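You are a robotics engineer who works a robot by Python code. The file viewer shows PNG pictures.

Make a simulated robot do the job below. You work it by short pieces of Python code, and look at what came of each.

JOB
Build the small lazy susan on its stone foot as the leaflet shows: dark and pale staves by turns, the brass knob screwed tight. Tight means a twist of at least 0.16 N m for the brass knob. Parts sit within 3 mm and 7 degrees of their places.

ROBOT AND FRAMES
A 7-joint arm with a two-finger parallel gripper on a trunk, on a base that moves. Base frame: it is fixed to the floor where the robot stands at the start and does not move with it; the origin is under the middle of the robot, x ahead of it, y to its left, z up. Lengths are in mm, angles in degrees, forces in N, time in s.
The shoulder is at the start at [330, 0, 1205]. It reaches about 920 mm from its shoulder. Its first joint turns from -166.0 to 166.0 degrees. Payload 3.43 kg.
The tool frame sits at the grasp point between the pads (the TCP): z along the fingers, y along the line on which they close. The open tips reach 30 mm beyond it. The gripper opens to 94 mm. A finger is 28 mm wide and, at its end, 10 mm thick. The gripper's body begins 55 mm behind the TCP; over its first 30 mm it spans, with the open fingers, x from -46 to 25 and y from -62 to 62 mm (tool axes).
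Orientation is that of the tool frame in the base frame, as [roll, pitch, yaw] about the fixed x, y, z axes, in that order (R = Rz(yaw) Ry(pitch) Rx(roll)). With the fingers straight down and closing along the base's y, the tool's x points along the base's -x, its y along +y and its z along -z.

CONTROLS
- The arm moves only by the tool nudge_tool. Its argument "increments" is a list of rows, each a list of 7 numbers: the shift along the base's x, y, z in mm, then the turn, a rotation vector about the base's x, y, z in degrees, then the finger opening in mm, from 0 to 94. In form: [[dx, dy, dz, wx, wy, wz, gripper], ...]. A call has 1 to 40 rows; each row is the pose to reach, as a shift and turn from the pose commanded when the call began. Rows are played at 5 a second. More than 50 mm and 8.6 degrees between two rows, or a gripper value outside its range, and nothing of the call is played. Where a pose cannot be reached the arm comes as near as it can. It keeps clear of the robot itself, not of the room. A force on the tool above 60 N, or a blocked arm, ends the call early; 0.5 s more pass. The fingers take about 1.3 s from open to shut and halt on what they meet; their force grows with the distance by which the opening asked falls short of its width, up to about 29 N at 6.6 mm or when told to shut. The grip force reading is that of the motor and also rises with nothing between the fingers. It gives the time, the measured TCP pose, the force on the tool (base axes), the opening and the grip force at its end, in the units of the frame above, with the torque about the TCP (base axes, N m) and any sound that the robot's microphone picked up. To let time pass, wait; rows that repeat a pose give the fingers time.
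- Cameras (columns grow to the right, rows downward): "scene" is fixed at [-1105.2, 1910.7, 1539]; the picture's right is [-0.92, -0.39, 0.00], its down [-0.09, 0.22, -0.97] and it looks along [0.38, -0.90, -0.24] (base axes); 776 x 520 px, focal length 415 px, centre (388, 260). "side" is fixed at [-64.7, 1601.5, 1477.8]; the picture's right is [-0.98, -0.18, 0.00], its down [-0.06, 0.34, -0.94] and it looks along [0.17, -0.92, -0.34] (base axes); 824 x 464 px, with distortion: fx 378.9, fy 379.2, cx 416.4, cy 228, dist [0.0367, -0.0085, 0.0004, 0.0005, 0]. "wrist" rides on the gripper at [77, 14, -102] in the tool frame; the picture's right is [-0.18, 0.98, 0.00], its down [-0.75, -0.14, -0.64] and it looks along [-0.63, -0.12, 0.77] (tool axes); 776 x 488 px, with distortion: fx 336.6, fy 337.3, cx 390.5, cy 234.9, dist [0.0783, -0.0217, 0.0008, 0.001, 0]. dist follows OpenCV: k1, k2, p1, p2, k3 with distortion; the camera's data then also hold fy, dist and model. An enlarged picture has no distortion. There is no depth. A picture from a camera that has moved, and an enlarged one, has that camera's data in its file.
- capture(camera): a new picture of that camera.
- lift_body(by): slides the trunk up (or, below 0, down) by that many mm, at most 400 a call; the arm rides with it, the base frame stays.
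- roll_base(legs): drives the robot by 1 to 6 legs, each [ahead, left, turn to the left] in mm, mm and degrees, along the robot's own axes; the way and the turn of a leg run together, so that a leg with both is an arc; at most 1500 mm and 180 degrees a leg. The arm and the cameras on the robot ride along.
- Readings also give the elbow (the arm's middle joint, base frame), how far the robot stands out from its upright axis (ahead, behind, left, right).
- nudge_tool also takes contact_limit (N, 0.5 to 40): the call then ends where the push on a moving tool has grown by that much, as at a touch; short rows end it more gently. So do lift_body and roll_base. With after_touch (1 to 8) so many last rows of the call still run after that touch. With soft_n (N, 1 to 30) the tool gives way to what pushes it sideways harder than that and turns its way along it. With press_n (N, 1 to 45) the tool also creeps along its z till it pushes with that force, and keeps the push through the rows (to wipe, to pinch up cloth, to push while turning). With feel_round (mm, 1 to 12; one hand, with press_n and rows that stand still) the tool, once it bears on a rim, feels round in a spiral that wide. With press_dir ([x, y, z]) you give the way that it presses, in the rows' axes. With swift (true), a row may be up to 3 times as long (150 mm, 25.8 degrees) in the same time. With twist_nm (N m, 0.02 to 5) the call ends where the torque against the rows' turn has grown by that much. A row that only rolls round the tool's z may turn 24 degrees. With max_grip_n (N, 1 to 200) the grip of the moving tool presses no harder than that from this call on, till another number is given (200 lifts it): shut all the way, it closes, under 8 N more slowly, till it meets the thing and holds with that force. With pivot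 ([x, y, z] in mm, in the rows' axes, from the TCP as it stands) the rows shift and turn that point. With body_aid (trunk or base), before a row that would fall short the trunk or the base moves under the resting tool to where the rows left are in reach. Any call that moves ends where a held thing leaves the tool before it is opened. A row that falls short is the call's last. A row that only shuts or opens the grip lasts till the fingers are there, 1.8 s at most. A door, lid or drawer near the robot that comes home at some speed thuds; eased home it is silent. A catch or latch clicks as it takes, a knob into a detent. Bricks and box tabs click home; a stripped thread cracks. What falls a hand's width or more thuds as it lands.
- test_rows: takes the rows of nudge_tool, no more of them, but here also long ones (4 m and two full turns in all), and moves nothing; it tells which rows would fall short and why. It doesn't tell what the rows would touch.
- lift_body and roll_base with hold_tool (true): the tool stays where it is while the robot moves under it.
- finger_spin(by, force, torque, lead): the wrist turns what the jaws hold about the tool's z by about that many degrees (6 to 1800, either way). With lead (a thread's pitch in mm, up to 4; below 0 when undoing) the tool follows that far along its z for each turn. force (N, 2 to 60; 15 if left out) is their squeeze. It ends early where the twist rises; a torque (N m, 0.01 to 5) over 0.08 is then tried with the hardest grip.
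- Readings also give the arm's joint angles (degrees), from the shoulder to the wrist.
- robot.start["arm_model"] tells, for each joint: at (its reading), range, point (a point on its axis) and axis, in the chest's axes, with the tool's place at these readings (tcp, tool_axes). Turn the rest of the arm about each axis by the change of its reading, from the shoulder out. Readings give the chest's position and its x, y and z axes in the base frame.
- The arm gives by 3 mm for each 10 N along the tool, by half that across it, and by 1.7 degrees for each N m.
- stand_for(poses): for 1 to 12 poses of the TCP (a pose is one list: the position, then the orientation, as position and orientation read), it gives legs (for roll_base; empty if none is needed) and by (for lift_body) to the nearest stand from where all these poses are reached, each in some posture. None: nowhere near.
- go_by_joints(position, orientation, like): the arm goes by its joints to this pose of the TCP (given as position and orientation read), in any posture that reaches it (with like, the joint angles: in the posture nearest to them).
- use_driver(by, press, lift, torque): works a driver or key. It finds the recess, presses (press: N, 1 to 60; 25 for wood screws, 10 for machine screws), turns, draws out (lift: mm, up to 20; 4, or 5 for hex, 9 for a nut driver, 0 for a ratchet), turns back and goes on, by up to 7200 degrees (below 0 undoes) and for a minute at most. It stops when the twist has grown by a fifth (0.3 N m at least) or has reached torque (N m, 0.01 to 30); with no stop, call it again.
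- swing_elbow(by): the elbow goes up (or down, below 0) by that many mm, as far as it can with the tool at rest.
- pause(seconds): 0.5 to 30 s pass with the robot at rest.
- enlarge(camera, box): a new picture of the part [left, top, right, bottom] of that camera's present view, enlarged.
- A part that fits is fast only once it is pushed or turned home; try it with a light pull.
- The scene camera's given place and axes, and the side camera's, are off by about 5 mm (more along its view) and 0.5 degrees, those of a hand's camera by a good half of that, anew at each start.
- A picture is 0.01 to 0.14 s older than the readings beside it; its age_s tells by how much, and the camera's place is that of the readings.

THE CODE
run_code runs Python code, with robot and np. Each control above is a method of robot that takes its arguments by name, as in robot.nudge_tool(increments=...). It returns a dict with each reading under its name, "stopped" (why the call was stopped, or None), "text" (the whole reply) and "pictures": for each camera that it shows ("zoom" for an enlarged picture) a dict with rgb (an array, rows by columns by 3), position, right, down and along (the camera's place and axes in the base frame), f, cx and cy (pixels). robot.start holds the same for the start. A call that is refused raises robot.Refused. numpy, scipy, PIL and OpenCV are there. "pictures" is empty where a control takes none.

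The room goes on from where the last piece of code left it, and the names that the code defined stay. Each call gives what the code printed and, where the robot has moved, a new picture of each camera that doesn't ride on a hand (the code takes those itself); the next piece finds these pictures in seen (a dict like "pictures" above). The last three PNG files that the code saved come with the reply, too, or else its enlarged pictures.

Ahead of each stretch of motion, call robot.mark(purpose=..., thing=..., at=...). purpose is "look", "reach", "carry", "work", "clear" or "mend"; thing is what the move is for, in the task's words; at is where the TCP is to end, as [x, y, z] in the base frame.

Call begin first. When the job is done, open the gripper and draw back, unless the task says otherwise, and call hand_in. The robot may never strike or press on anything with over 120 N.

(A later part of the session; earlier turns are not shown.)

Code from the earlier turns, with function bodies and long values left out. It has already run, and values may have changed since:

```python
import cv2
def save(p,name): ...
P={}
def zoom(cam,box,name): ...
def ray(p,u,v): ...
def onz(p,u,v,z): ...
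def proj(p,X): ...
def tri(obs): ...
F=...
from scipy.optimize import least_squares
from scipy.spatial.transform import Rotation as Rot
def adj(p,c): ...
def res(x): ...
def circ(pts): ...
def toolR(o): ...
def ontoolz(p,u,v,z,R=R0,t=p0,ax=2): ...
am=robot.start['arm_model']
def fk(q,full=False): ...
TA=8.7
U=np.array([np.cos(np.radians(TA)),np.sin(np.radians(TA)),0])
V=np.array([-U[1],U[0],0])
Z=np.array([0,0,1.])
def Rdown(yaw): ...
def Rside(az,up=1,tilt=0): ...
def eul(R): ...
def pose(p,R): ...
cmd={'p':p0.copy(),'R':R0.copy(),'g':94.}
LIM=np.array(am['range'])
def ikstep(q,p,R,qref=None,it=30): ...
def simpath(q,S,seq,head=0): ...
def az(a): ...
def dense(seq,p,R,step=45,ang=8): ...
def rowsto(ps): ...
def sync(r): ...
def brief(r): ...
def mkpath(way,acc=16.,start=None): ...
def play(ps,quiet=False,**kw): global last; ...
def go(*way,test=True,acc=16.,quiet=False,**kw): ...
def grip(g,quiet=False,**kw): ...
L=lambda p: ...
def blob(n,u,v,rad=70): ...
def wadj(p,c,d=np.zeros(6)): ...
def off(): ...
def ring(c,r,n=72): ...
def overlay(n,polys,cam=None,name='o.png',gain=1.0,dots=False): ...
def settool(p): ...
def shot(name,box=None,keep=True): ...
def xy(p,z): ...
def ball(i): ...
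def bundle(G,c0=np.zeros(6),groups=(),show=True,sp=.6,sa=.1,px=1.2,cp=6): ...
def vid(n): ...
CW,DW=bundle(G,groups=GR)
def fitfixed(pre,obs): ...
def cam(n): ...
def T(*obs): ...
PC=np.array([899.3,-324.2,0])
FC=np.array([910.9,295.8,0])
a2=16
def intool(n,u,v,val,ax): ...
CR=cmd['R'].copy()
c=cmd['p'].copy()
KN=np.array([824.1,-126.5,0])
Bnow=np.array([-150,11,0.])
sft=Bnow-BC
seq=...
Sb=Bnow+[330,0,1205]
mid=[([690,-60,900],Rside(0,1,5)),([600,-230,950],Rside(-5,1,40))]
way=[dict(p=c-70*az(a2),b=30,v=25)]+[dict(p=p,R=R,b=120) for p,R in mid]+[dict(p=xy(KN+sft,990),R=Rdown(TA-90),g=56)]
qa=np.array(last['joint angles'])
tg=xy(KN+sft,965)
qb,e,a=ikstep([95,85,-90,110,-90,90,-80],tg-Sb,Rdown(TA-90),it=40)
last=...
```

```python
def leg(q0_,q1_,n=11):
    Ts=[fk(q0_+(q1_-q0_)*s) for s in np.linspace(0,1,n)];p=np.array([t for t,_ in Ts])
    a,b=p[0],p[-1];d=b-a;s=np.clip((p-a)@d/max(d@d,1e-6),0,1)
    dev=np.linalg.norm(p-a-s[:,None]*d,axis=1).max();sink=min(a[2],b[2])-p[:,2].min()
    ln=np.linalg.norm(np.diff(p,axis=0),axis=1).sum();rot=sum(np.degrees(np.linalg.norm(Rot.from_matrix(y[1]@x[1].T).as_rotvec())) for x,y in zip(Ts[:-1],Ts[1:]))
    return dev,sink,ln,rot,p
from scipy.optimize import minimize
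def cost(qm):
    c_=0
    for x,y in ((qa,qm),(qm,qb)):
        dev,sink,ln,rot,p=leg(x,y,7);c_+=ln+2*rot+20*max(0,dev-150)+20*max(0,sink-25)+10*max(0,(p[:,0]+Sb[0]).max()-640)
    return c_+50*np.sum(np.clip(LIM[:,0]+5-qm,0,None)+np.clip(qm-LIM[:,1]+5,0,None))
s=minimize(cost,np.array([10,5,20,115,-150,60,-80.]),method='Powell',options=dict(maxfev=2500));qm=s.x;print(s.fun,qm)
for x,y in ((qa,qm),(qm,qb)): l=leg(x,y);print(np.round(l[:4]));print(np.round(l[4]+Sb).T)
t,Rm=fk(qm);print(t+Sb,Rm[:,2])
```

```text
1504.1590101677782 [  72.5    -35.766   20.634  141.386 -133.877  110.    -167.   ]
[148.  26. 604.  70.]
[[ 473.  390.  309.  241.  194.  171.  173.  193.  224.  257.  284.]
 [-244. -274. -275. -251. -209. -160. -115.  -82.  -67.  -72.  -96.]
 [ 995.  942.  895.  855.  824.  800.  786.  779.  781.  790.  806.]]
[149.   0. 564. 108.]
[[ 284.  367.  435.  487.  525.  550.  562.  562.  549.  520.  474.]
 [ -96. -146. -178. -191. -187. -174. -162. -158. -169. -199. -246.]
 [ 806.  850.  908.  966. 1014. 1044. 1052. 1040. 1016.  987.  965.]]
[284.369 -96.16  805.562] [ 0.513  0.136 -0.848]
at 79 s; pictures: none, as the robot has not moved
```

```python
AX=np.array(am['axis']);AX/=np.linalg.norm(AX,axis=1)[:,None];PT=np.array(am['point']);KX=[np.array([[0,-a[2],a[1]],[a[2],0,-a[0]],[-a[1],a[0],0]]) for a in AX]
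def fkv(Q):
    Q=np.radians(Q-np.array(am['at']));n=len(Q);Rm=np.tile(np.eye(3),(n,1,1));t=np.zeros((n,3))
    for i in range(7):
        Ri=np.eye(3)+np.sin(Q[:,i])[:,None,None]*KX[i]+(1-np.cos(Q[:,i]))[:,None,None]*(KX[i]@KX[i])
        t=t+np.einsum('nij,nj->ni',Rm,PT[i]-Ri@PT[i]);Rm=Rm@Ri
    return Rm@np.array(am['tcp'])+t,Rm
def leg(a_,b_,n=11):
    p,Rm=fkv(a_+(b_-a_)*np.linspace(0,1,n)[:,None]);a,b=p[0],p[-1];d=b-a;s=np.clip((p-a)@d/max(d@d,1e-6),0,1)
    rot=np.degrees(np.arccos(np.clip((np.einsum('nij,nij->n',Rm[1:],Rm[:-1])-1)/2,-1,1))).sum()
    return np.linalg.norm(p-a-s[:,None]*d,axis=1).max(),min(a[2],b[2])-p[:,2].min(),np.linalg.norm(np.diff(p,axis=0),axis=1).sum(),rot,p
rng=np.random.default_rng(0);res_=[]
for k in range(10):
    q_=np.array([rng.uniform(-80,90),rng.uniform(-15,15),0,rng.uniform(90,135),rng.uniform(-160,-100),rng.uniform(30,100),-85]);q_[2]=35-q_[0]
    s=minimize(cost,q_,method='Nelder-Mead',options=dict(maxfev=1500,initial_simplex=np.vstack([q_,q_+15*np.eye(7)])));res_.append((s.fun,s.x))
res_.sort(key=lambda r:r[0])
for f,qm in res_[:5]:
    t,Rm=fk(qm);print(round(f),np.round(qm),np.round(t+Sb),np.round(Rm[:,2],2),[np.round(leg(x,y)[:4]) for x,y in ((qa,qm),(qm,qb))])
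```

```text
1478 [  64.  -24.   11.  134. -159.  110. -167.] [ 321. -155.  750.] [ 0.25  0.08 -0.97] [array([124.,  25., 606.,  58.]), array([154.,   0., 578.,  99.])]
1484 [  63.  -20.   11.  130. -159.  110. -151.] [ 338. -169.  742.] [ 0.26  0.1  -0.96] [array([125.,  26., 612.,  60.]), array([155.,   0., 576.,  98.])]
1510 [  70.  -26.   24.  132. -130.  110. -128.] [ 291. -156.  796.] [ 0.59  0.12 -0.8 ] [array([105.,  26., 555.,  83.]), array([150.,   0., 581., 113.])]
1535 [  64.  -20.   14.  126. -143.  110. -108.] [ 353. -154.  757.] [ 0.46  0.23 -0.86] [array([136.,  27., 610.,  85.]), array([154.,   0., 551., 111.])]
1538 [  61.  -16.    8.  122. -156.  110. -114.] [ 376. -171.  729.] [ 0.29  0.19 -0.94] [array([150.,  27., 639.,  75.]), array([156.,   0., 560., 104.])]
at 79 s; pictures: none, as the robot has not moved
```

```python
qm=res_[3][1];t,Rm=fk(qm)
try:
    r=robot.go_by_joints(position=L(t+Sb),orientation=eul(Rm),like=L(qm));last=r;sync(r);brief(r)
    r=robot.go_by_joints(position=L(tg),orientation=eul(Rdown(TA-90)),like=L(qb));last=r;cmd['p']=tg.copy();cmd['R']=Rdown(TA-90);brief(r)
except robot.Refused as ex: print('refused',ex)
```

```text
t 85.2 pos [353.8, -153.8, 757.8] ori [170.8, -29.8, 44.8] F [0.4, -0.1, 0.9] T [-0.04, 0.01, -0.02] w 56.0 gf 0.1 | stop: None
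   q [58.7, -20.2, 17.6, 126.5, -141.1, 109.8, -105.3] elbow [117.5, 85.9, 838.3] dcmd [0. 0. 0.] []
t 90.3 pos [474.3, -245.6, 965.7] ori [-179.9, -0.1, 98.5] F [-0.3, -0.5, 0.2] T [0.03, 0.01, 0.0] w 56.0 gf 0.1 | stop: None
   q [97.9, 87.5, -93.1, 113.7, -93.5, 88.1, -82.8] elbow [163.7, -360.7, 1184.9] dcmd [ 0.2 -0.1  0.7] []
at 90 s; pictures: scene, side
```

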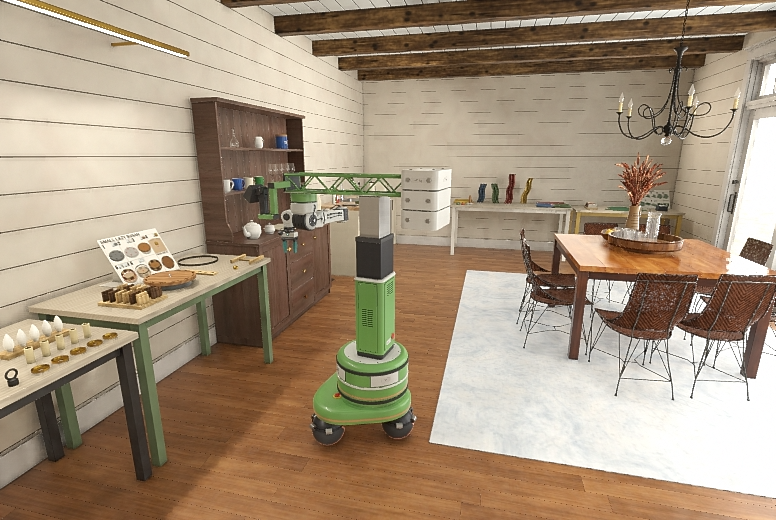

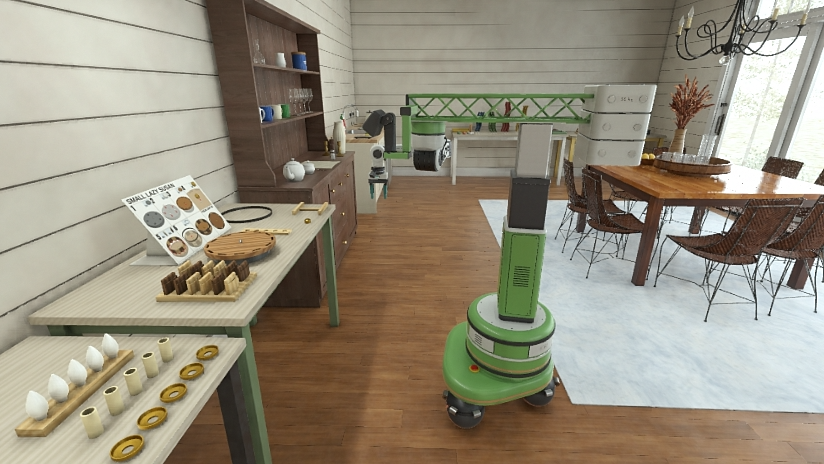

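```python
print(T(('s_staves',524,251),('c_staves',395,256),('w_staves',575,142)))
print(T(('s_staves',591,190),('c_staves',477,222),('w_staves',437,185)))
print(T(('s_staves',87,249),('c_staves',97,231),('w1_st',554,420)))
print(T(('s_staves',611,157),('c_staves',518,205),('w_staves',376,203),('w1_st',379,79)))
print(T(('s_staves',670,110),('c_staves',598,176),('w_staves',251,246),('w1_st',226,136)))
print(T(*F['rackc']),T(*F['rackd']))
print('hoop',circ([onz(cam('s_hoop'),u,v,821) for u,v in [(330,317),(500,294),(640,255),(693,218),(520,160),(400,168),(240,209)]]))
```

```text
(array([740.789, 632.341, 890.176]), [0.4, 0.6, 0.3])
(array([750.881, 571.625, 890.025]), [1.4, 1.4, 0.4])
(array([938.301, 666.763, 890.137]), [0.5, 0.8, 0.5])
(array([756.86 , 542.526, 891.58 ]), [1.7, 0.7, 2.2, 1.2])
(array([767.329, 482.305, 889.981]), [1.0, 1.1, 0.1, 2.1])
(array([708.523, 639.881, 837.221]), [1.0, 1.2, 0.5]) (array([739.963, 463.995, 837.1  ]), [0.6, 0.6, 0.7])
hoop (array([1199.331, -179.034]), np.float64(128.26332374678756), array([ 4.953, -4.879, -0.886,  1.552,  0.131,  2.097, -3.226]))
at 90 s; pictures: none, as the robot has not moved
```

```python
RA=9.9
def rdense(seq,p,y,step=100,ang=40):
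    out=[]
    for p1,y1 in seq:
        p1=np.array(p1,float);n=int(max(np.linalg.norm(p1-p)/step,abs(y1-y)/ang))+1
        out+=[(p+(p1-p)*i/n,Rdown(y+(y1-y)*i/n)) for i in range(1,n+1)];p,y=p1,y1
    return out
y0=RA-90
for BC in ([200,130,0],[190,150,0]):
    sft=Bnow-np.array(BC,float);print(BC)
    pre=[(xy(KN,856),y0),(xy(KN,960),y0),(xy(FC,960),y0)]
    for st,dl in [([943,636],-180),([943,636],-210),([746,602],120),([762,512],-150),([762,512],0),([762,512],60),([943,636],-90),([943,636],-30)]:
        s_=FC+118*az(RA+180+dl)
        seq=pre+[(xy(st,1000),y0),(xy(st,898),y0),(xy(st,1010),y0),(xy(s_,1015),y0+dl),(xy(s_,935),y0+dl),(xy(s_,1000),y0+dl),(xy(st,1000),y0)]
        d=rdense([(p+sft,y) for p,y in seq],cmd['p'],TA-90)
        print(st,dl,len(d),robot.test_rows(increments=rowsto([(p,R,30) for p,R in d[:40]]))['text'][:150])
    hw=np.array([1199,-179,0])+127*az(160)
    seq=pre+[(xy(hw,950),160-90-180),(xy(hw,858),160-90-180),(xy(hw,990),160-90-180),(xy(FC+127*az(190),990),y0)]
    d=rdense([(p+sft,y) for p,y in seq],cmd['p'],TA-90);print('hoop',robot.test_rows(increments=rowsto([(p,R,30) for p,R in d[:40]]))['text'][:150])
```

```text
[200, 130, 0]
[943, 636] -180 29 every row is in reach
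[943, 636] -210 31 every row is in reach
[746, 602] 120 29 every row is in reach
[762, 512] -150 26 every row is in reach
[762, 512] 0 24 every row is in reach
[762, 512] 60 26 every row is in reach
[943, 636] -90 25 every row is in reach
[943, 636] -30 27 every row is in reach
hoop every row is in reach
[190, 150, 0]
[943, 636] -180 29 every row is in reach
[943, 636] -210 31 every row is in reach
[746, 602] 120 29 every row is in reach
[762, 512] -150 26 every row is in reach
[762, 512] 0 24 every row is in reach
[762, 512] 60 26 every row is in reach
[943, 636] -90 25 every row is in reach
[943, 636] -30 27 every row is in reach
hoop every row is in reach
at 90 s; pictures: scene, side
```

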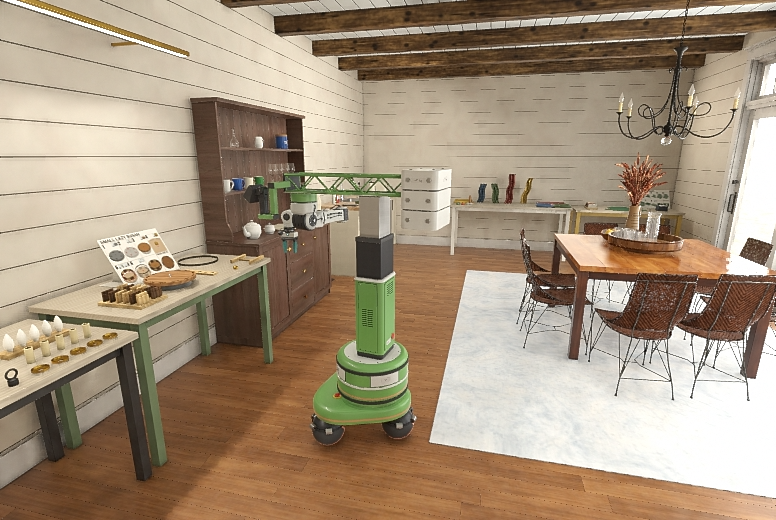

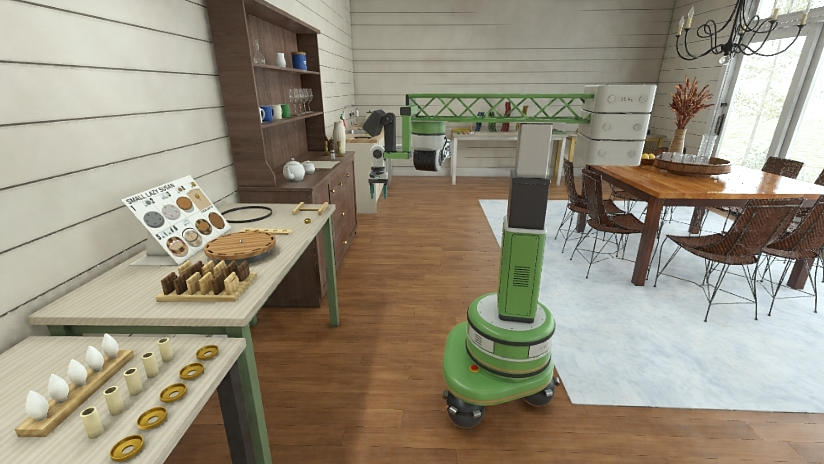

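```python
pb=shot('w15a',keep=False)
r0=last
r=robot.roll_base(legs=[[348,125,0]]);last=r;brief(r);print(r['robot x, y, heading'],r['chest position'],r0['chest position'],r['chest axes'],r0['chest axes'])
p=shot('w15');print(p['tp'],pb['tp'],eul(p['tR']),eul(pb['tR']))
shot('w15z',[300,20,480,160]);
```

```text
t 93.6 pos [821.7, -116.0, 965.1] ori [180.0, -0.1, 98.8] F [0.0, -0.3, -0.3] T [0.01, 0.03, 0.02] w 56.0 gf 0.1 | stop: None
   q [97.9, 87.5, -93.1, 113.7, -93.5, 88.2, -82.8] elbow [513.5, -236.8, 1186.3] dcmd [347.6 129.5   0.1] []
[197.2, 139.1, -0.0] [526.9, 139.6, 1201.7] [179.0, 9.9, 1201.4] [[1.0, 0.0016, -0.0002], [-0.0016, 1.0, 0.0001], [0.0002, -0.0001, 1.0]] [[1.0, -0.0014, -0.0002], [0.0014, 1.0, 0.0001], [0.0002, -0.0001, 1.0]]
[ 822.226 -114.697  966.635] [ 475.43  -245.054  966.305] [-179.9690284274303, -0.0546019789295254, 98.74404095349259] [-179.96713306991245, -0.07760892242738449, 98.6801440182835]
at 94 s; pictures: scene, side, w15.png, w15z.png
```

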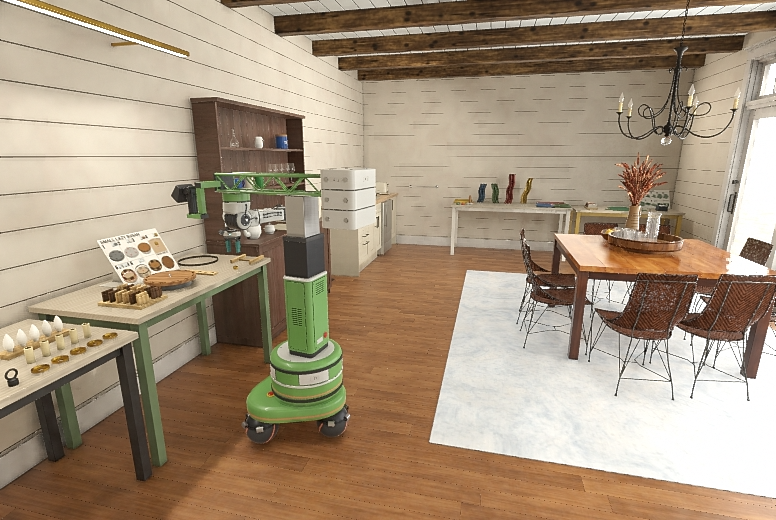

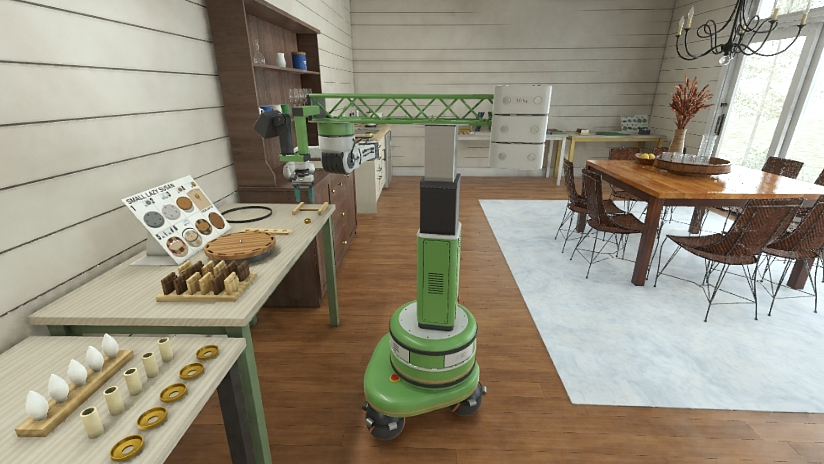

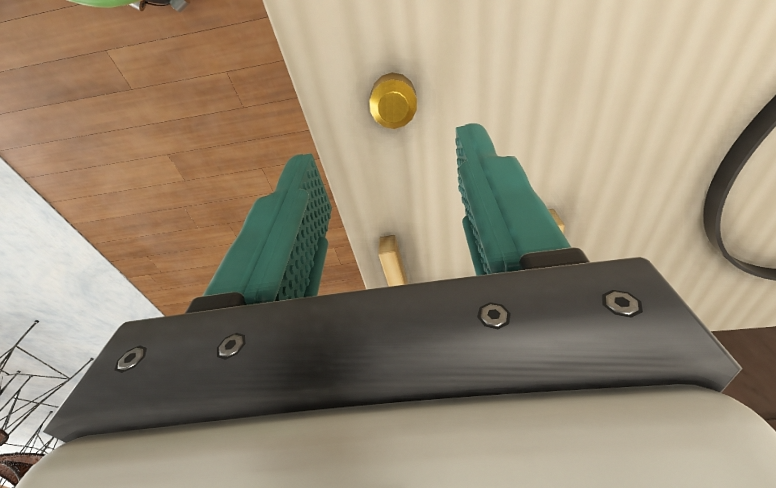

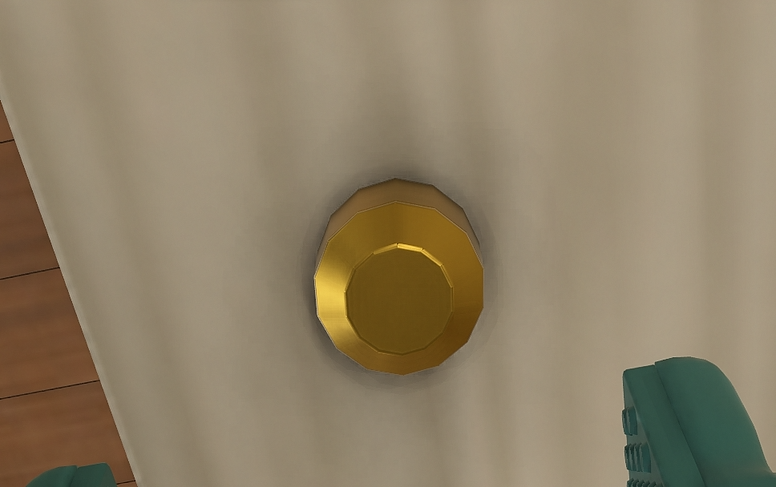

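```python
cmd['p']=np.array([821.8,-115.6,965.]);cmd['R']=Rdown(TA-90+.05)
print([intool('w6',u,v,29.5,2) for u,v in [(288,176),(456,144),(321,300)]],[intool('w_fl',u,v,29.5,2) for u,v in [(481,59),(545,200)]],[intool('w_fr',u,v,29.5,2) for u,v in [(160,59),(156,230)]])
print(T(('s_plate',387,312),('c_plate',297,318),('w1_plate',473,108),('w15z',399,301)))
q=cam('w15z')
mid=[(397,201),(434,208),(466,232),(484,268),(484,307),(467,345),(438,368),(402,375),(364,367),(334,344),(316,311),(315,272),(329,234),(359,210)]
for z in (834,836,838): print(z,circ([onz(q,u,v,z) for u,v in mid])[:2])
print('bottom',circ([onz(q,u,v,821) for u,v in [(396,178),(432,185),(462,208),(480,243),(360,188),(331,213)]])[:2])
for z in (840,842): print('top',circ([onz(q,u,v,z) for u,v in [(398,243),(422,248),(453,287),(442,335),(402,355),(358,334),(345,290),(373,250)]])[:2])
q=cam('s_plate')
for uv in [(388,354),(388,332),(387,308)]:
    o,d=ray(q,*uv);print(o+d*((-126.5+ (15 if uv[1]>320 else -9))-o[1])/d[1])
```

```text
[array([ 14.326, -15.821,  29.5  ]), array([14.757, 15.136, 29.5  ]), array([-13.509, -16.553,  29.5  ])] [array([ 13.937, -48.252,  29.5  ]), array([-12.997, -48.468,  29.5  ])] [array([14.445, 47.235, 29.5  ]), array([-14.127,  47.46 ,  29.5  ])]
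(array([ 823.07 , -123.921,  840.718]), [1.4, 1.4, 1.6, 1.9])
834 (array([ 823.854, -122.714]), np.float64(16.146002002173006))
836 (array([ 823.865, -122.023]), np.float64(16.005145242390363))
838 (array([ 823.877, -121.331]), np.float64(15.864288482656274))
bottom (array([ 823.641, -122.596]), np.float64(16.334156351176762))
top (array([ 823.836, -122.177]), np.float64(10.067861264376411))
top (array([ 823.848, -121.472]), np.float64(9.977669355867986))
[ 817.235 -111.5    821.242]
[ 815.877 -111.5    834.355]
[ 827.33  -135.5    839.807]
at 94 s; pictures: none, as the robot has not moved
```

```python
CW[0]-=.3;CW[1]+=.5
t=xy(cmd['p']+[2.1,-8.1,0],854.2)
go(dict(p=xy(t,900),g=48,b=20),dict(p=xy(t,868),v=25,g=46),dict(p=t,v=8))
shot('w16',[290,90,490,250]);
```

```text
t 95.4 pos [822.8, -124.5, 853.9] ori [-179.9, -0.2, 98.8] F [0.6, -0.2, 0.4] T [-0.02, 0.01, -0.04] w 46.6 gf 0.1 | stop: None
   q [97.6, 78.7, -103.7, 107.7, -104.9, 80.7, -86.1] elbow [513.9, -225.1, 1122.2] dcmd [-1.1 -0.8 -0.3] ["joints allow a turn about the tool's z of: [270.0, -90.0]"]
at 95 s; pictures: scene, side, w16.png
```

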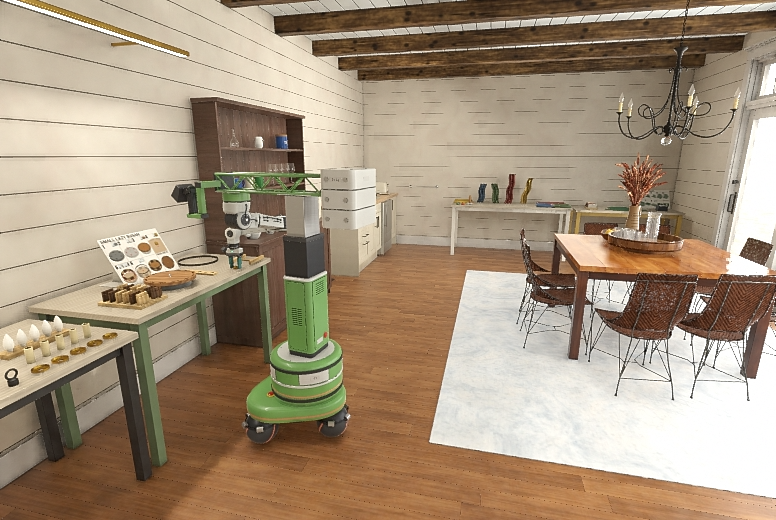

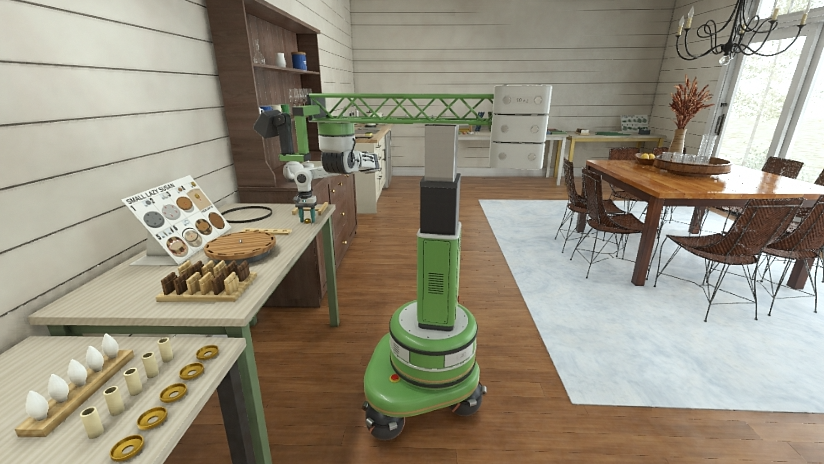

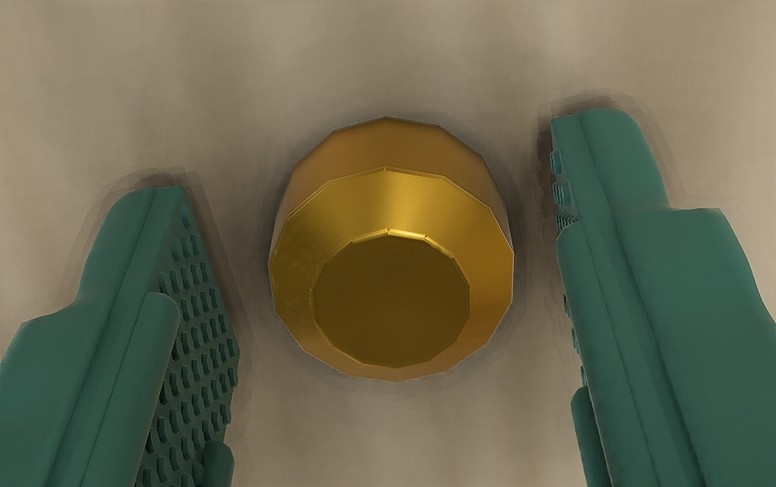

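```python
mid=[(385,168),(440,176),(488,207),(513,252),(513,302),(488,345),(446,372),(395,381),(343,373),(298,346),(273,306),(269,262),(287,217),(329,182)]
for z in (18,19,20,21): print(z,circ([intool('w16',u,v,z,2) for u,v in mid])[:2])
for z in (32,33,34): print(z,circ([intool('w16',u,v,z,2) for u,v in [(385,116),(438,125),(483,155),(335,130),(296,165)]])[:2])
print(P['w16']['tp'])
```

```text
18 (array([1.148, 1.439]), np.float64(15.802408613306598))
19 (array([0.549, 1.328]), np.float64(15.940348639821542))
20 (array([-0.05 ,  1.217]), np.float64(16.078288666336498))
21 (array([-0.649,  1.105]), np.float64(16.216228692851452))
32 (array([1.653, 1.644]), np.float64(15.690810967863086))
33 (array([1.123, 1.547]), np.float64(15.81286146332951))
34 (array([0.593, 1.45 ]), np.float64(15.93491195879594))
[ 823.942 -125.018  853.531]
at 95 s; pictures: none, as the robot has not moved
```

```python
t=cmd['p']+1.2*U+.4*V-.8*Z
play([(t,cmd['R'],42),(t,cmd['R'],0)])
robot.mark(purpose='carry',thing='brass knob',at=L(xy(FC,918)))
assert last['grip_width']>27
h=xy(FC+[.6,-.2,0],935)
go(dict(p=xy(t,950),b=60),dict(p=xy(h,962),b=25),dict(p=h,v=15))
shot('w17',[290,90,490,250]);shot('w17a');zoom('side',[222,212,262,252],'s17');
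```

```text
t 96.2 pos [823.4, -125.3, 854.5] ori [-179.9, -0.2, 98.8] F [0.5, 0.5, -0.3] T [-0.01, 0.01, 0.02] w 30.7 gf 29.2 | stop: None
   q [97.4, 78.7, -103.7, 107.5, -104.9, 80.8, -86.0] elbow [515.9, -223.8, 1121.3] dcmd [-1.6 -2.2  1.1] ["joints allow a turn about the tool's z of: [270.0, -90.0]"]
t 99.6 pos [909.1, 295.4, 935.8] ori [-179.9, -0.2, 98.8] F [0.4, 0.1, -0.7] T [0.02, -0.01, 0.02] w 30.7 gf 29.2 | stop: None
   q [33.3, 81.4, -92.5, 108.3, -98.8, 90.1, -23.6] elbow [854.2, -30.7, 1143.8] dcmd [-2.4 -0.2  0.8] ["joints allow a turn about the tool's z of: [200.0, -150.0]"]
at 100 s; pictures: scene, side, w17.png, w17a.png, s17.png
```

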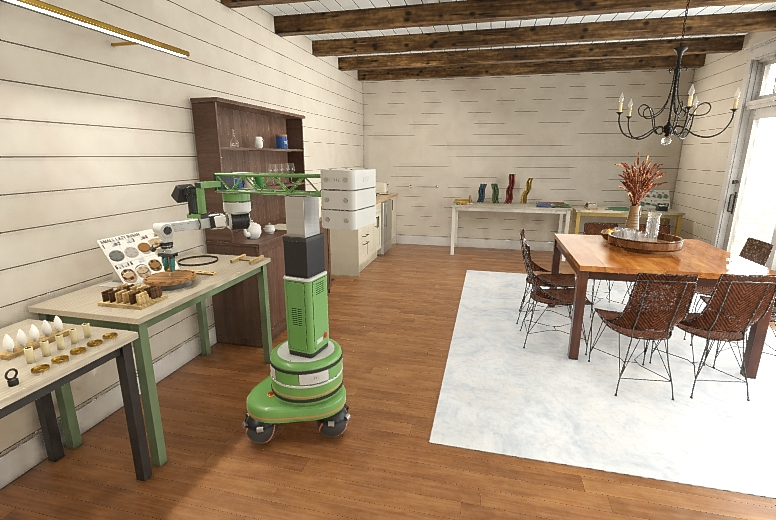

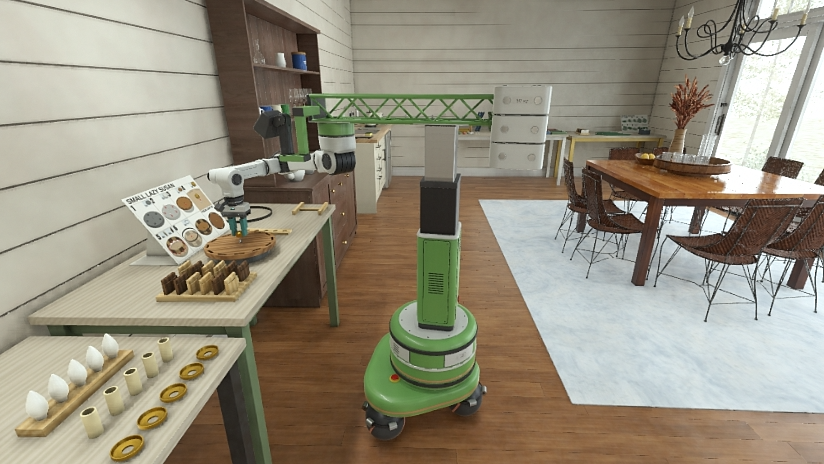

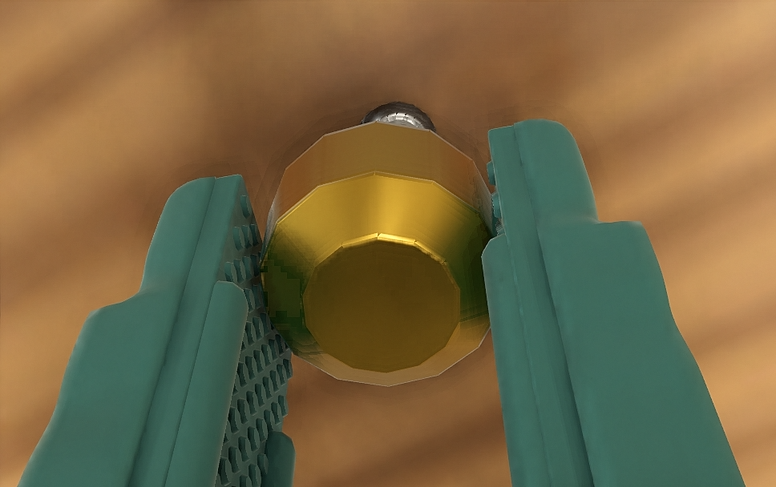

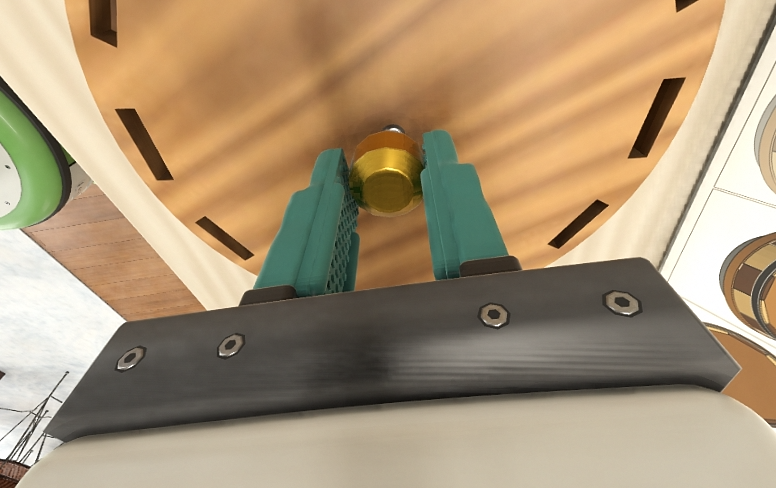

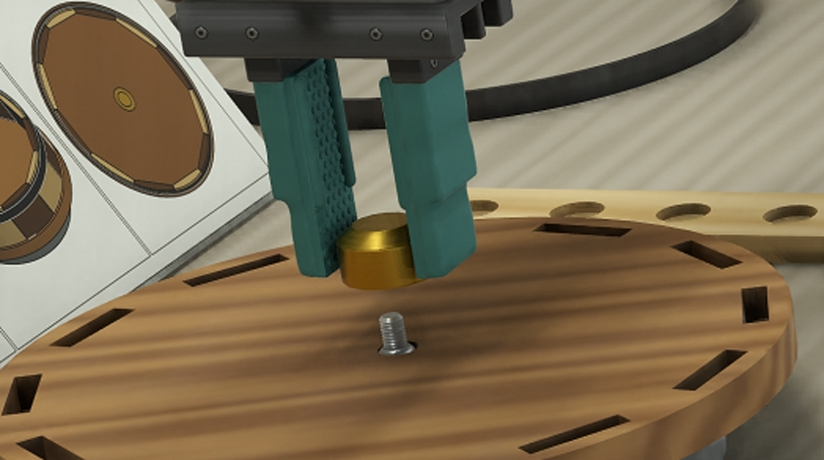

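```python
shot('w17l',[60,0,300,280]);shot('w17r',[510,0,750,280]);
```

```text
at 100 s; pictures: w17l.png, w17r.png
```

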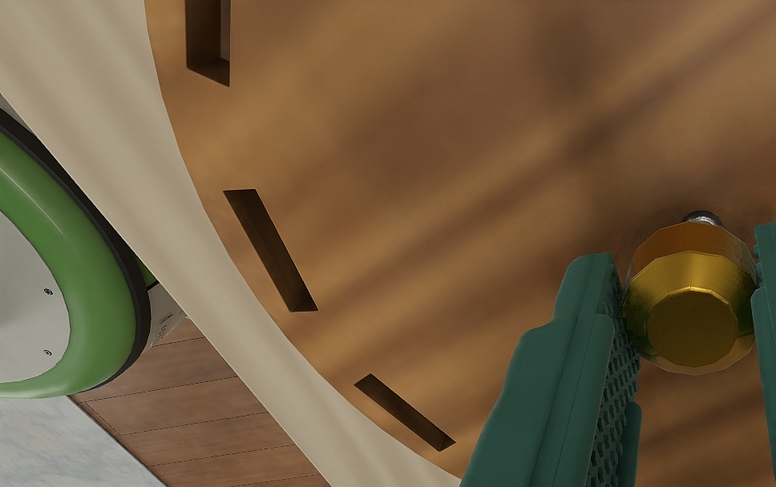

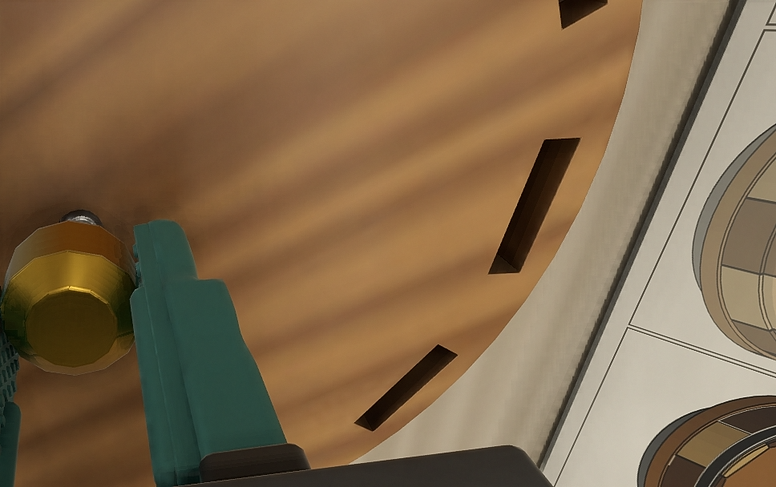

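```python
def slotc(c,a,R,l,w):
    e=az(a);t=az(a+90);return np.array([c+e*(R+sr*w/2)+t*st*l/2 for sr,st in ((-1,-1),(1,-1),(1,1),(-1,1))])
obsW=[('w17l',uv) for uv in [(186,68),(229,87),(223,190),(255,188),(318,310),(289,311),(354,385),(371,373),(456,443),(438,451)]]+[('w17r',uv) for uv in [(562,29),(608,3),(544,139),(580,138),(520,272),(488,274),(439,345),(458,355),(372,431),(354,423)]]
X=np.array([onz(cam(n),*uv,873) for n,uv in obsW])-xy(FC,873);print(np.round(np.c_[np.hypot(X[:,0],X[:,1]),np.degrees(np.arctan2(X[:,1],X[:,0]))%30],1).T)
def allc(c,a,R,l,w): return np.vstack([slotc(c,a+30*k,R,l,w) for k in range(12)])
def fitplate(obs,x0,fix={},show=True):
    x0=np.array(x0,float);free=[i for i in range(7) if i not in fix]
    for i,v in fix.items(): x0[i]=v
    def full(y): x=x0.copy();x[free]=y;return x
    def res(y):
        x=full(y);C=allc(x[:3],*x[3:]);r=[];pc={}
        for n,uv in obs:
            if n not in pc: pc[n]=proj(cam(n),C)
            d=pc[n]-uv;r+=list(d[np.argmin((d**2).sum(1))])
        return r
    s=least_squares(res,x0[free],loss='soft_l1')
    if show: print(full(s.x),'rms',np.sqrt((s.fun**2).mean()),np.abs(s.fun).max())
    return full(s.x)
a0=np.degrees(np.arctan2(X[2:6,1].mean(),X[2:6,0].mean()))%30
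for z in (871,873,875): fitplate(obsW,[911,296,z,a0,120,38,9],{2:z})
obsS=[('s17',uv) for uv in [(183,281),(275,255),(288,260),(197,287),(534,231),(544,223),(632,229),(623,237),(670,247),(696,241),(744,262),(718,268),(741,289),(765,286),(768,320),(744,323),(673,386),(723,351),(747,351),(697,390),(518,447),(613,416),(629,422),(533,454),(50,344),(110,309),(133,308),(73,345)]]
xs=fitplate(obsS,[911,296,873,a0,120,38,9],{0:911.2,1:295.6})
```

```text
[[125.9 116.9 125.1 116.5 116.1 124.9 124.4 115.6 115.8 124.2 119.2 128.1 118.9 127.5 127.2 118.5 118.5 126.7 125.6 117.4]
 [  8.7   9.2  22.   21.3   9.4   8.8  22.5  21.7  10.1   9.1  22.8  23.3  11.   10.2  23.8  23.2  11.2  10.5  23.9  23.3]]
[912.068 296.603 871.      1.232 121.997  37.077   8.934] rms 0.5404033216647383 1.2556231920636947
[912.093 297.481 873.      1.232 120.473  36.614   8.822] rms 0.5404033217187058 1.2556231745575133
[912.119 298.359 875.      1.232 118.948  36.15    8.71 ] rms 0.5404033283734826 1.255623462369499
[911.2   295.6   874.031   0.97  121.383  34.844   9.296] rms 1.4538133631983117 5.170930688106409
at 100 s; pictures: none, as the robot has not moved
```

```python
obs1=[('w1_plate',uv) for uv in [(10,128),(55,107),(70,121),(25,140),(105,102),(178,111),(185,126),(113,117),(240,132),(315,163),(312,177),(238,145),(356,207),(368,203),(416,251),(407,255),(430,288),(444,288),(460,333),(446,333),(447,359),(461,364),(444,396),(431,390)]]
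X=np.array([onz(cam(n),*uv,862.5) for n,uv in obs1])-xy(PC,862.5);a1_=np.degrees(np.arctan2(X[4:8,1].mean(),X[4:8,0].mean()))%30
x1=fitplate(obs1,[899,-324,862.5,a1_,121,37,9],{2:862.5})
def edgefit(imgs,model,x0,free,search=(8,4,3),sign=1,show=True,minc=4,mask=None):
    """model(x)-> list of (A,B) 3D segments; edge polarity: sign*(left of A->B minus right)>0 ; sign 0: any"""
    x=np.array(x0,float);cams={n:cam(n) for n in imgs}
    Gs={n:cv2.GaussianBlur(np.log(P[n]['rgb'].astype(np.float32)+12),(0,0),.9).mean(2) for n in imgs}
    ts=np.linspace(.15,.85,8)
    def pts(x,n):
        S_=np.array(model(x));A_=S_[:,0][:,None]+(S_[:,1]-S_[:,0])[:,None]*ts[None,:,None];B_=A_+(S_[:,1]-S_[:,0])[:,None]*.01
        a=proj(cams[n],A_.reshape(-1,3));b=proj(cams[n],B_.reshape(-1,3));d=b-a;d/=np.linalg.norm(d,axis=1)[:,None]+1e-12
        return a,np.c_[-d[:,1],d[:,0]]
    for sr in search:
        M={}
        for n in imgs:
            a,nr=pts(x,n);g=Gs[n];o=np.arange(-sr-1,sr+1.01,.25)
            ok=(a[:,0]>sr+3)&(a[:,0]<g.shape[1]-sr-3)&(a[:,1]>sr+3)&(a[:,1]<g.shape[0]-sr-3)
            Q=np.nan_to_num(a[:,None]+nr[:,None]*o[None,:,None]).clip(-10,5000).astype(np.float32)
            v=cv2.remap(g,Q[...,0],Q[...,1],cv2.INTER_LINEAR);dv=(v[:,8:]-v[:,:-8])*100;dv=np.abs(dv) if sign==0 else dv*sign
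            j=dv.argmax(1);ok&=(dv.max(1)>minc)&(j>0)&(j<dv.shape[1]-1)
            rgb=P[n]['rgb'].astype(np.float32);gr=cv2.dilate(((rgb[...,1]>rgb[...,0]*1.08)).astype(np.uint8),np.ones((15,15),np.uint8))
            ai=np.nan_to_num(a).clip(0,[g.shape[1]-1,g.shape[0]-1]).astype(int);ok&=gr[ai[:,1],ai[:,0]]==0
            if mask is not None: ok&=mask(n,a)
            M[n]=(ok,a+nr*o[4:-4][j][:,None],nr)
        def res(y):
            z=x.copy();z[free]=y;r=[]
            for n in imgs:
                ok,m,nr=M[n];r.append(((pts(z,n)[0]-m)*nr).sum(1)[ok])
            return np.concatenate(r)
        s=least_squares(res,x[free],loss='cauchy',f_scale=.7,diff_step=None,x_scale=1.);x[free]=s.x
    if show: print('fit',x,'n',len(s.fun),'med',round(float(np.median(np.abs(s.fun))),2),'inl',int((np.abs(s.fun)<1).sum()))
    return x
def slotsegs(x,ks=range(12)):
    out=[]
    for k in ks:
        c=slotc(x[:3],x[3]+30*k,*x[4:7]);out+=[(c[i],c[(i+1)%4]) for i in range(4)]
    return out
for sg in (1,-1): edgefit(['w1_plate'],slotsegs,x1,[0,1,3,4,5,6],search=(3,2),sign=sg,minc=15)
for sg in (1,-1): edgefit(['w17l','w17r'],slotsegs,[912.07,296.6,871,1.23,122,37,9],[0,1,3,4,5,6],search=(3,2),sign=sg,minc=15)
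```

```text
[ 901.039 -325.193  862.5     10.344  121.33    36.571    8.441] rms 1.0421244160156717 4.366418698434188
fit [ 900.758 -325.419  862.5     10.371  121.376   36.98     8.86 ] n 359 med 0.23 inl 358
fit [  910.387  -329.442   862.5      32.44   5294.966     7.212 10350.144] n 9 med 0.22 inl 9
fit [911.961 296.64  871.      1.247 121.9    37.198   8.947] n 152 med 0.22 inl 151
fit [929.301 280.691 871.      1.719 119.556  82.016  29.642] n 5 med 0.0 inl 5
at 100 s; pictures: none, as the robot has not moved
```

```python
SR,SL,SW=121.45,37.05,8.9
xp=edgefit(['w17l','w17r'],slotsegs,[912.0,296.8,871.6,1.24,SR,SL,SW],[0,1,2,3],search=(3,2),minc=15)
p=P['w17'];print('tool',p['tp'],cmd['p'],eul(p['tR']))
pin=p['tR'].T@(xy(xp,886)-p['tp']);print('pin top in tool',pin)
mid=[(376,171),(432,180),(479,212),(438,375),(386,386),(334,378),(291,351),(260,266),(277,220),(319,185)]
for z in (19,20,21): print(z,circ([intool('w17',u,v,z,2) for u,v in mid])[:2])
overlay('w17',[ring(xp[:3],6.75,24)],dots=True)
q=cam('s17');print('side: knob left edge, pin',[ (lambda o,d:np.cross(d[:2]/np.linalg.norm(d[:2]),(FC[:2]-o[:2])))(*ray(q,*uv)) for uv in [(342,270),(390,318),(395,347)]])
```

```text
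fit [911.974 296.904 871.602   1.242 121.45   37.05    8.9  ] n 152 med 0.22 inl 151
tool [910.526 296.119 934.198] [911.5 295.6 935. ] [-179.90484270101697, -0.24494796503656494, 98.79125460679695]
pin top in tool [ 0.348  1.632 48.197]
19 (array([ 0.254, -0.003]), np.float64(16.023883777854735))
20 (array([-0.347, -0.126]), np.float64(16.162546676837266))
21 (array([-0.949, -0.249]), np.float64(16.301209575819797))
side: knob left edge, pin [array(-13.318), array(-0.635), array(-0.606)]
at 100 s; pictures: o.png
```

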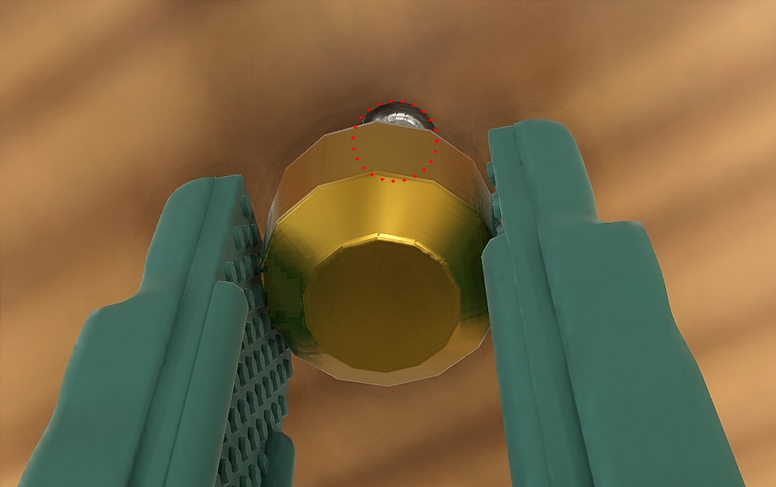

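```python
KP=cmd['p']+2.1*U+.6*V;KR=cmd['R'].copy()
r=go(dict(p=KP-8*Z,v=5,b=2),dict(p=KP-26*Z,v=2),contact_limit=3)
zoom('side',[222,212,262,252],'s18');p=shot('w18',[290,90,490,250]);print(p['tp'])
```

```text
t 101.8 pos [911.8, 295.8, 919.5] ori [-179.9, -0.2, 98.8] F [0.1, -0.8, -1.6] T [0.01, 0.01, -0.02] w 30.7 gf 29.0 | stop: stopped in row 8: the force on the tool changed by as much as was asked; the commanded pose now lies on the row's line, as far along as the tool got
   q [33.3, 80.3, -94.0, 107.3, -100.3, 89.0, -24.3] elbow [851.9, -30.7, 1134.6] dcmd [0. 0. 0.] ["joints allow a turn about the tool's z of: [200.0, -150.0]", "stopped in row 8: the force on the tool changed by as much as was asked; the commanded pose now lies on the row's line, as far along as the tool got"]
[912.706 295.522 919.896]
at 102 s; pictures: scene, side, s18.png, w18.png
```

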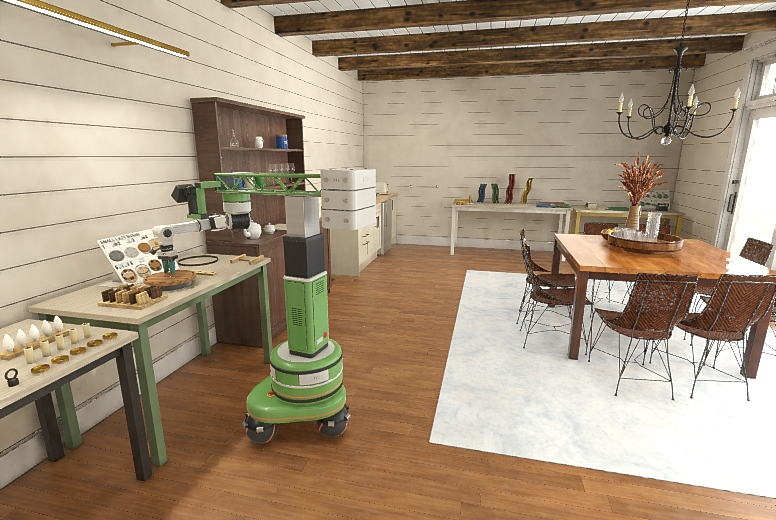

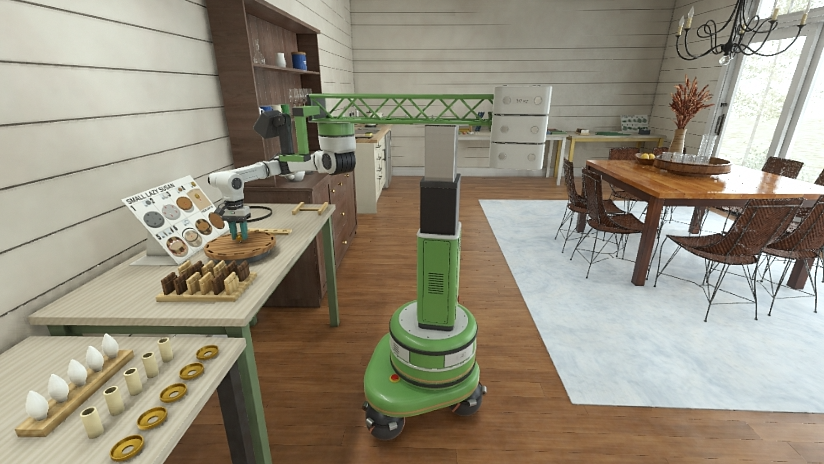

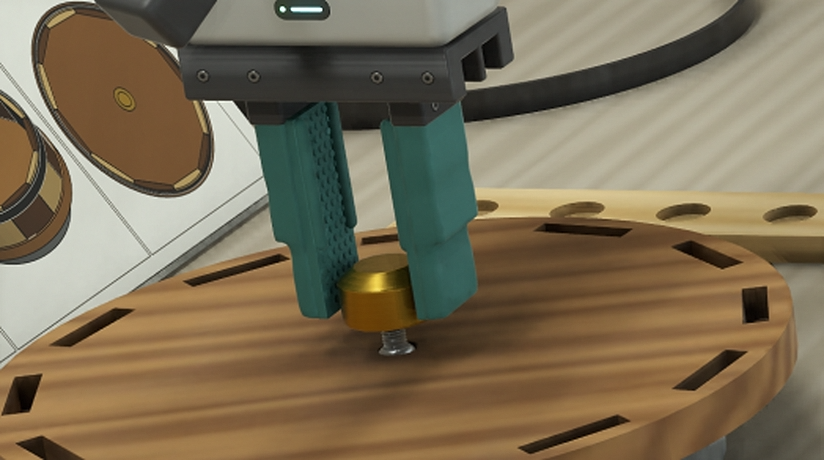

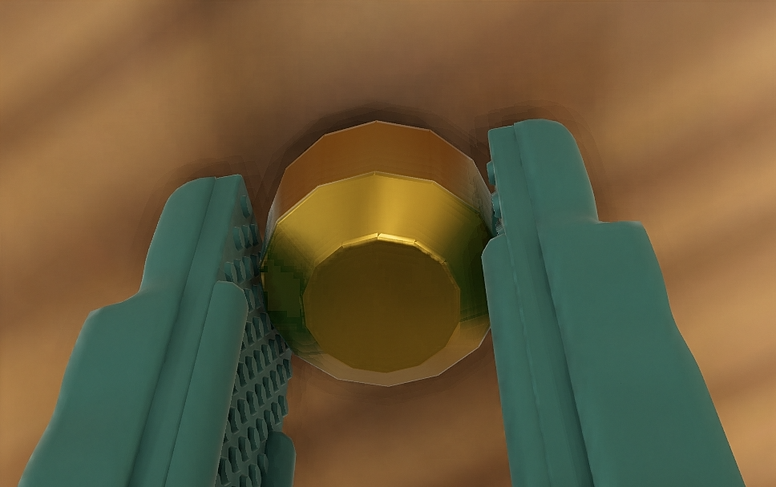

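```python
robot.mark(purpose='work',thing='brass knob',at=L(xy(KP,907)))
angs=[5,14]+list(range(28,183,14))+[188]
r=robot.nudge_tool(increments=[[0,0,0,0,0,-a,0] for a in angs],press_n=4,twist_nm=0.2);last=r;sync(r);brief(r)
zoom('side',[222,212,262,252],'s18');p=shot('w19',[290,90,490,250]);print(p['tp'],eul(p['tR']))
```

```text
t 105.2 pos [912.2, 297.0, 912.7] ori [-179.8, 0.0, -89.6] F [-2.5, 3.5, 4.3] T [-0.05, -0.01, 0.02] w 30.8 gf 29.6 | stop: None
   q [33.6, 66.0, -82.8, 107.8, -111.4, 103.3, 159.7] elbow [827.5, -18.8, 1054.1] dcmd [0. 0. 0.] ["joints allow a turn about the tool's z of: [20.0, -330.0]"]
[913.17  294.404 911.497] [-179.79216425621848, 0.10778389173362272, -89.55182358149037]
at 105 s; pictures: scene, side, s18.png, w19.png
```

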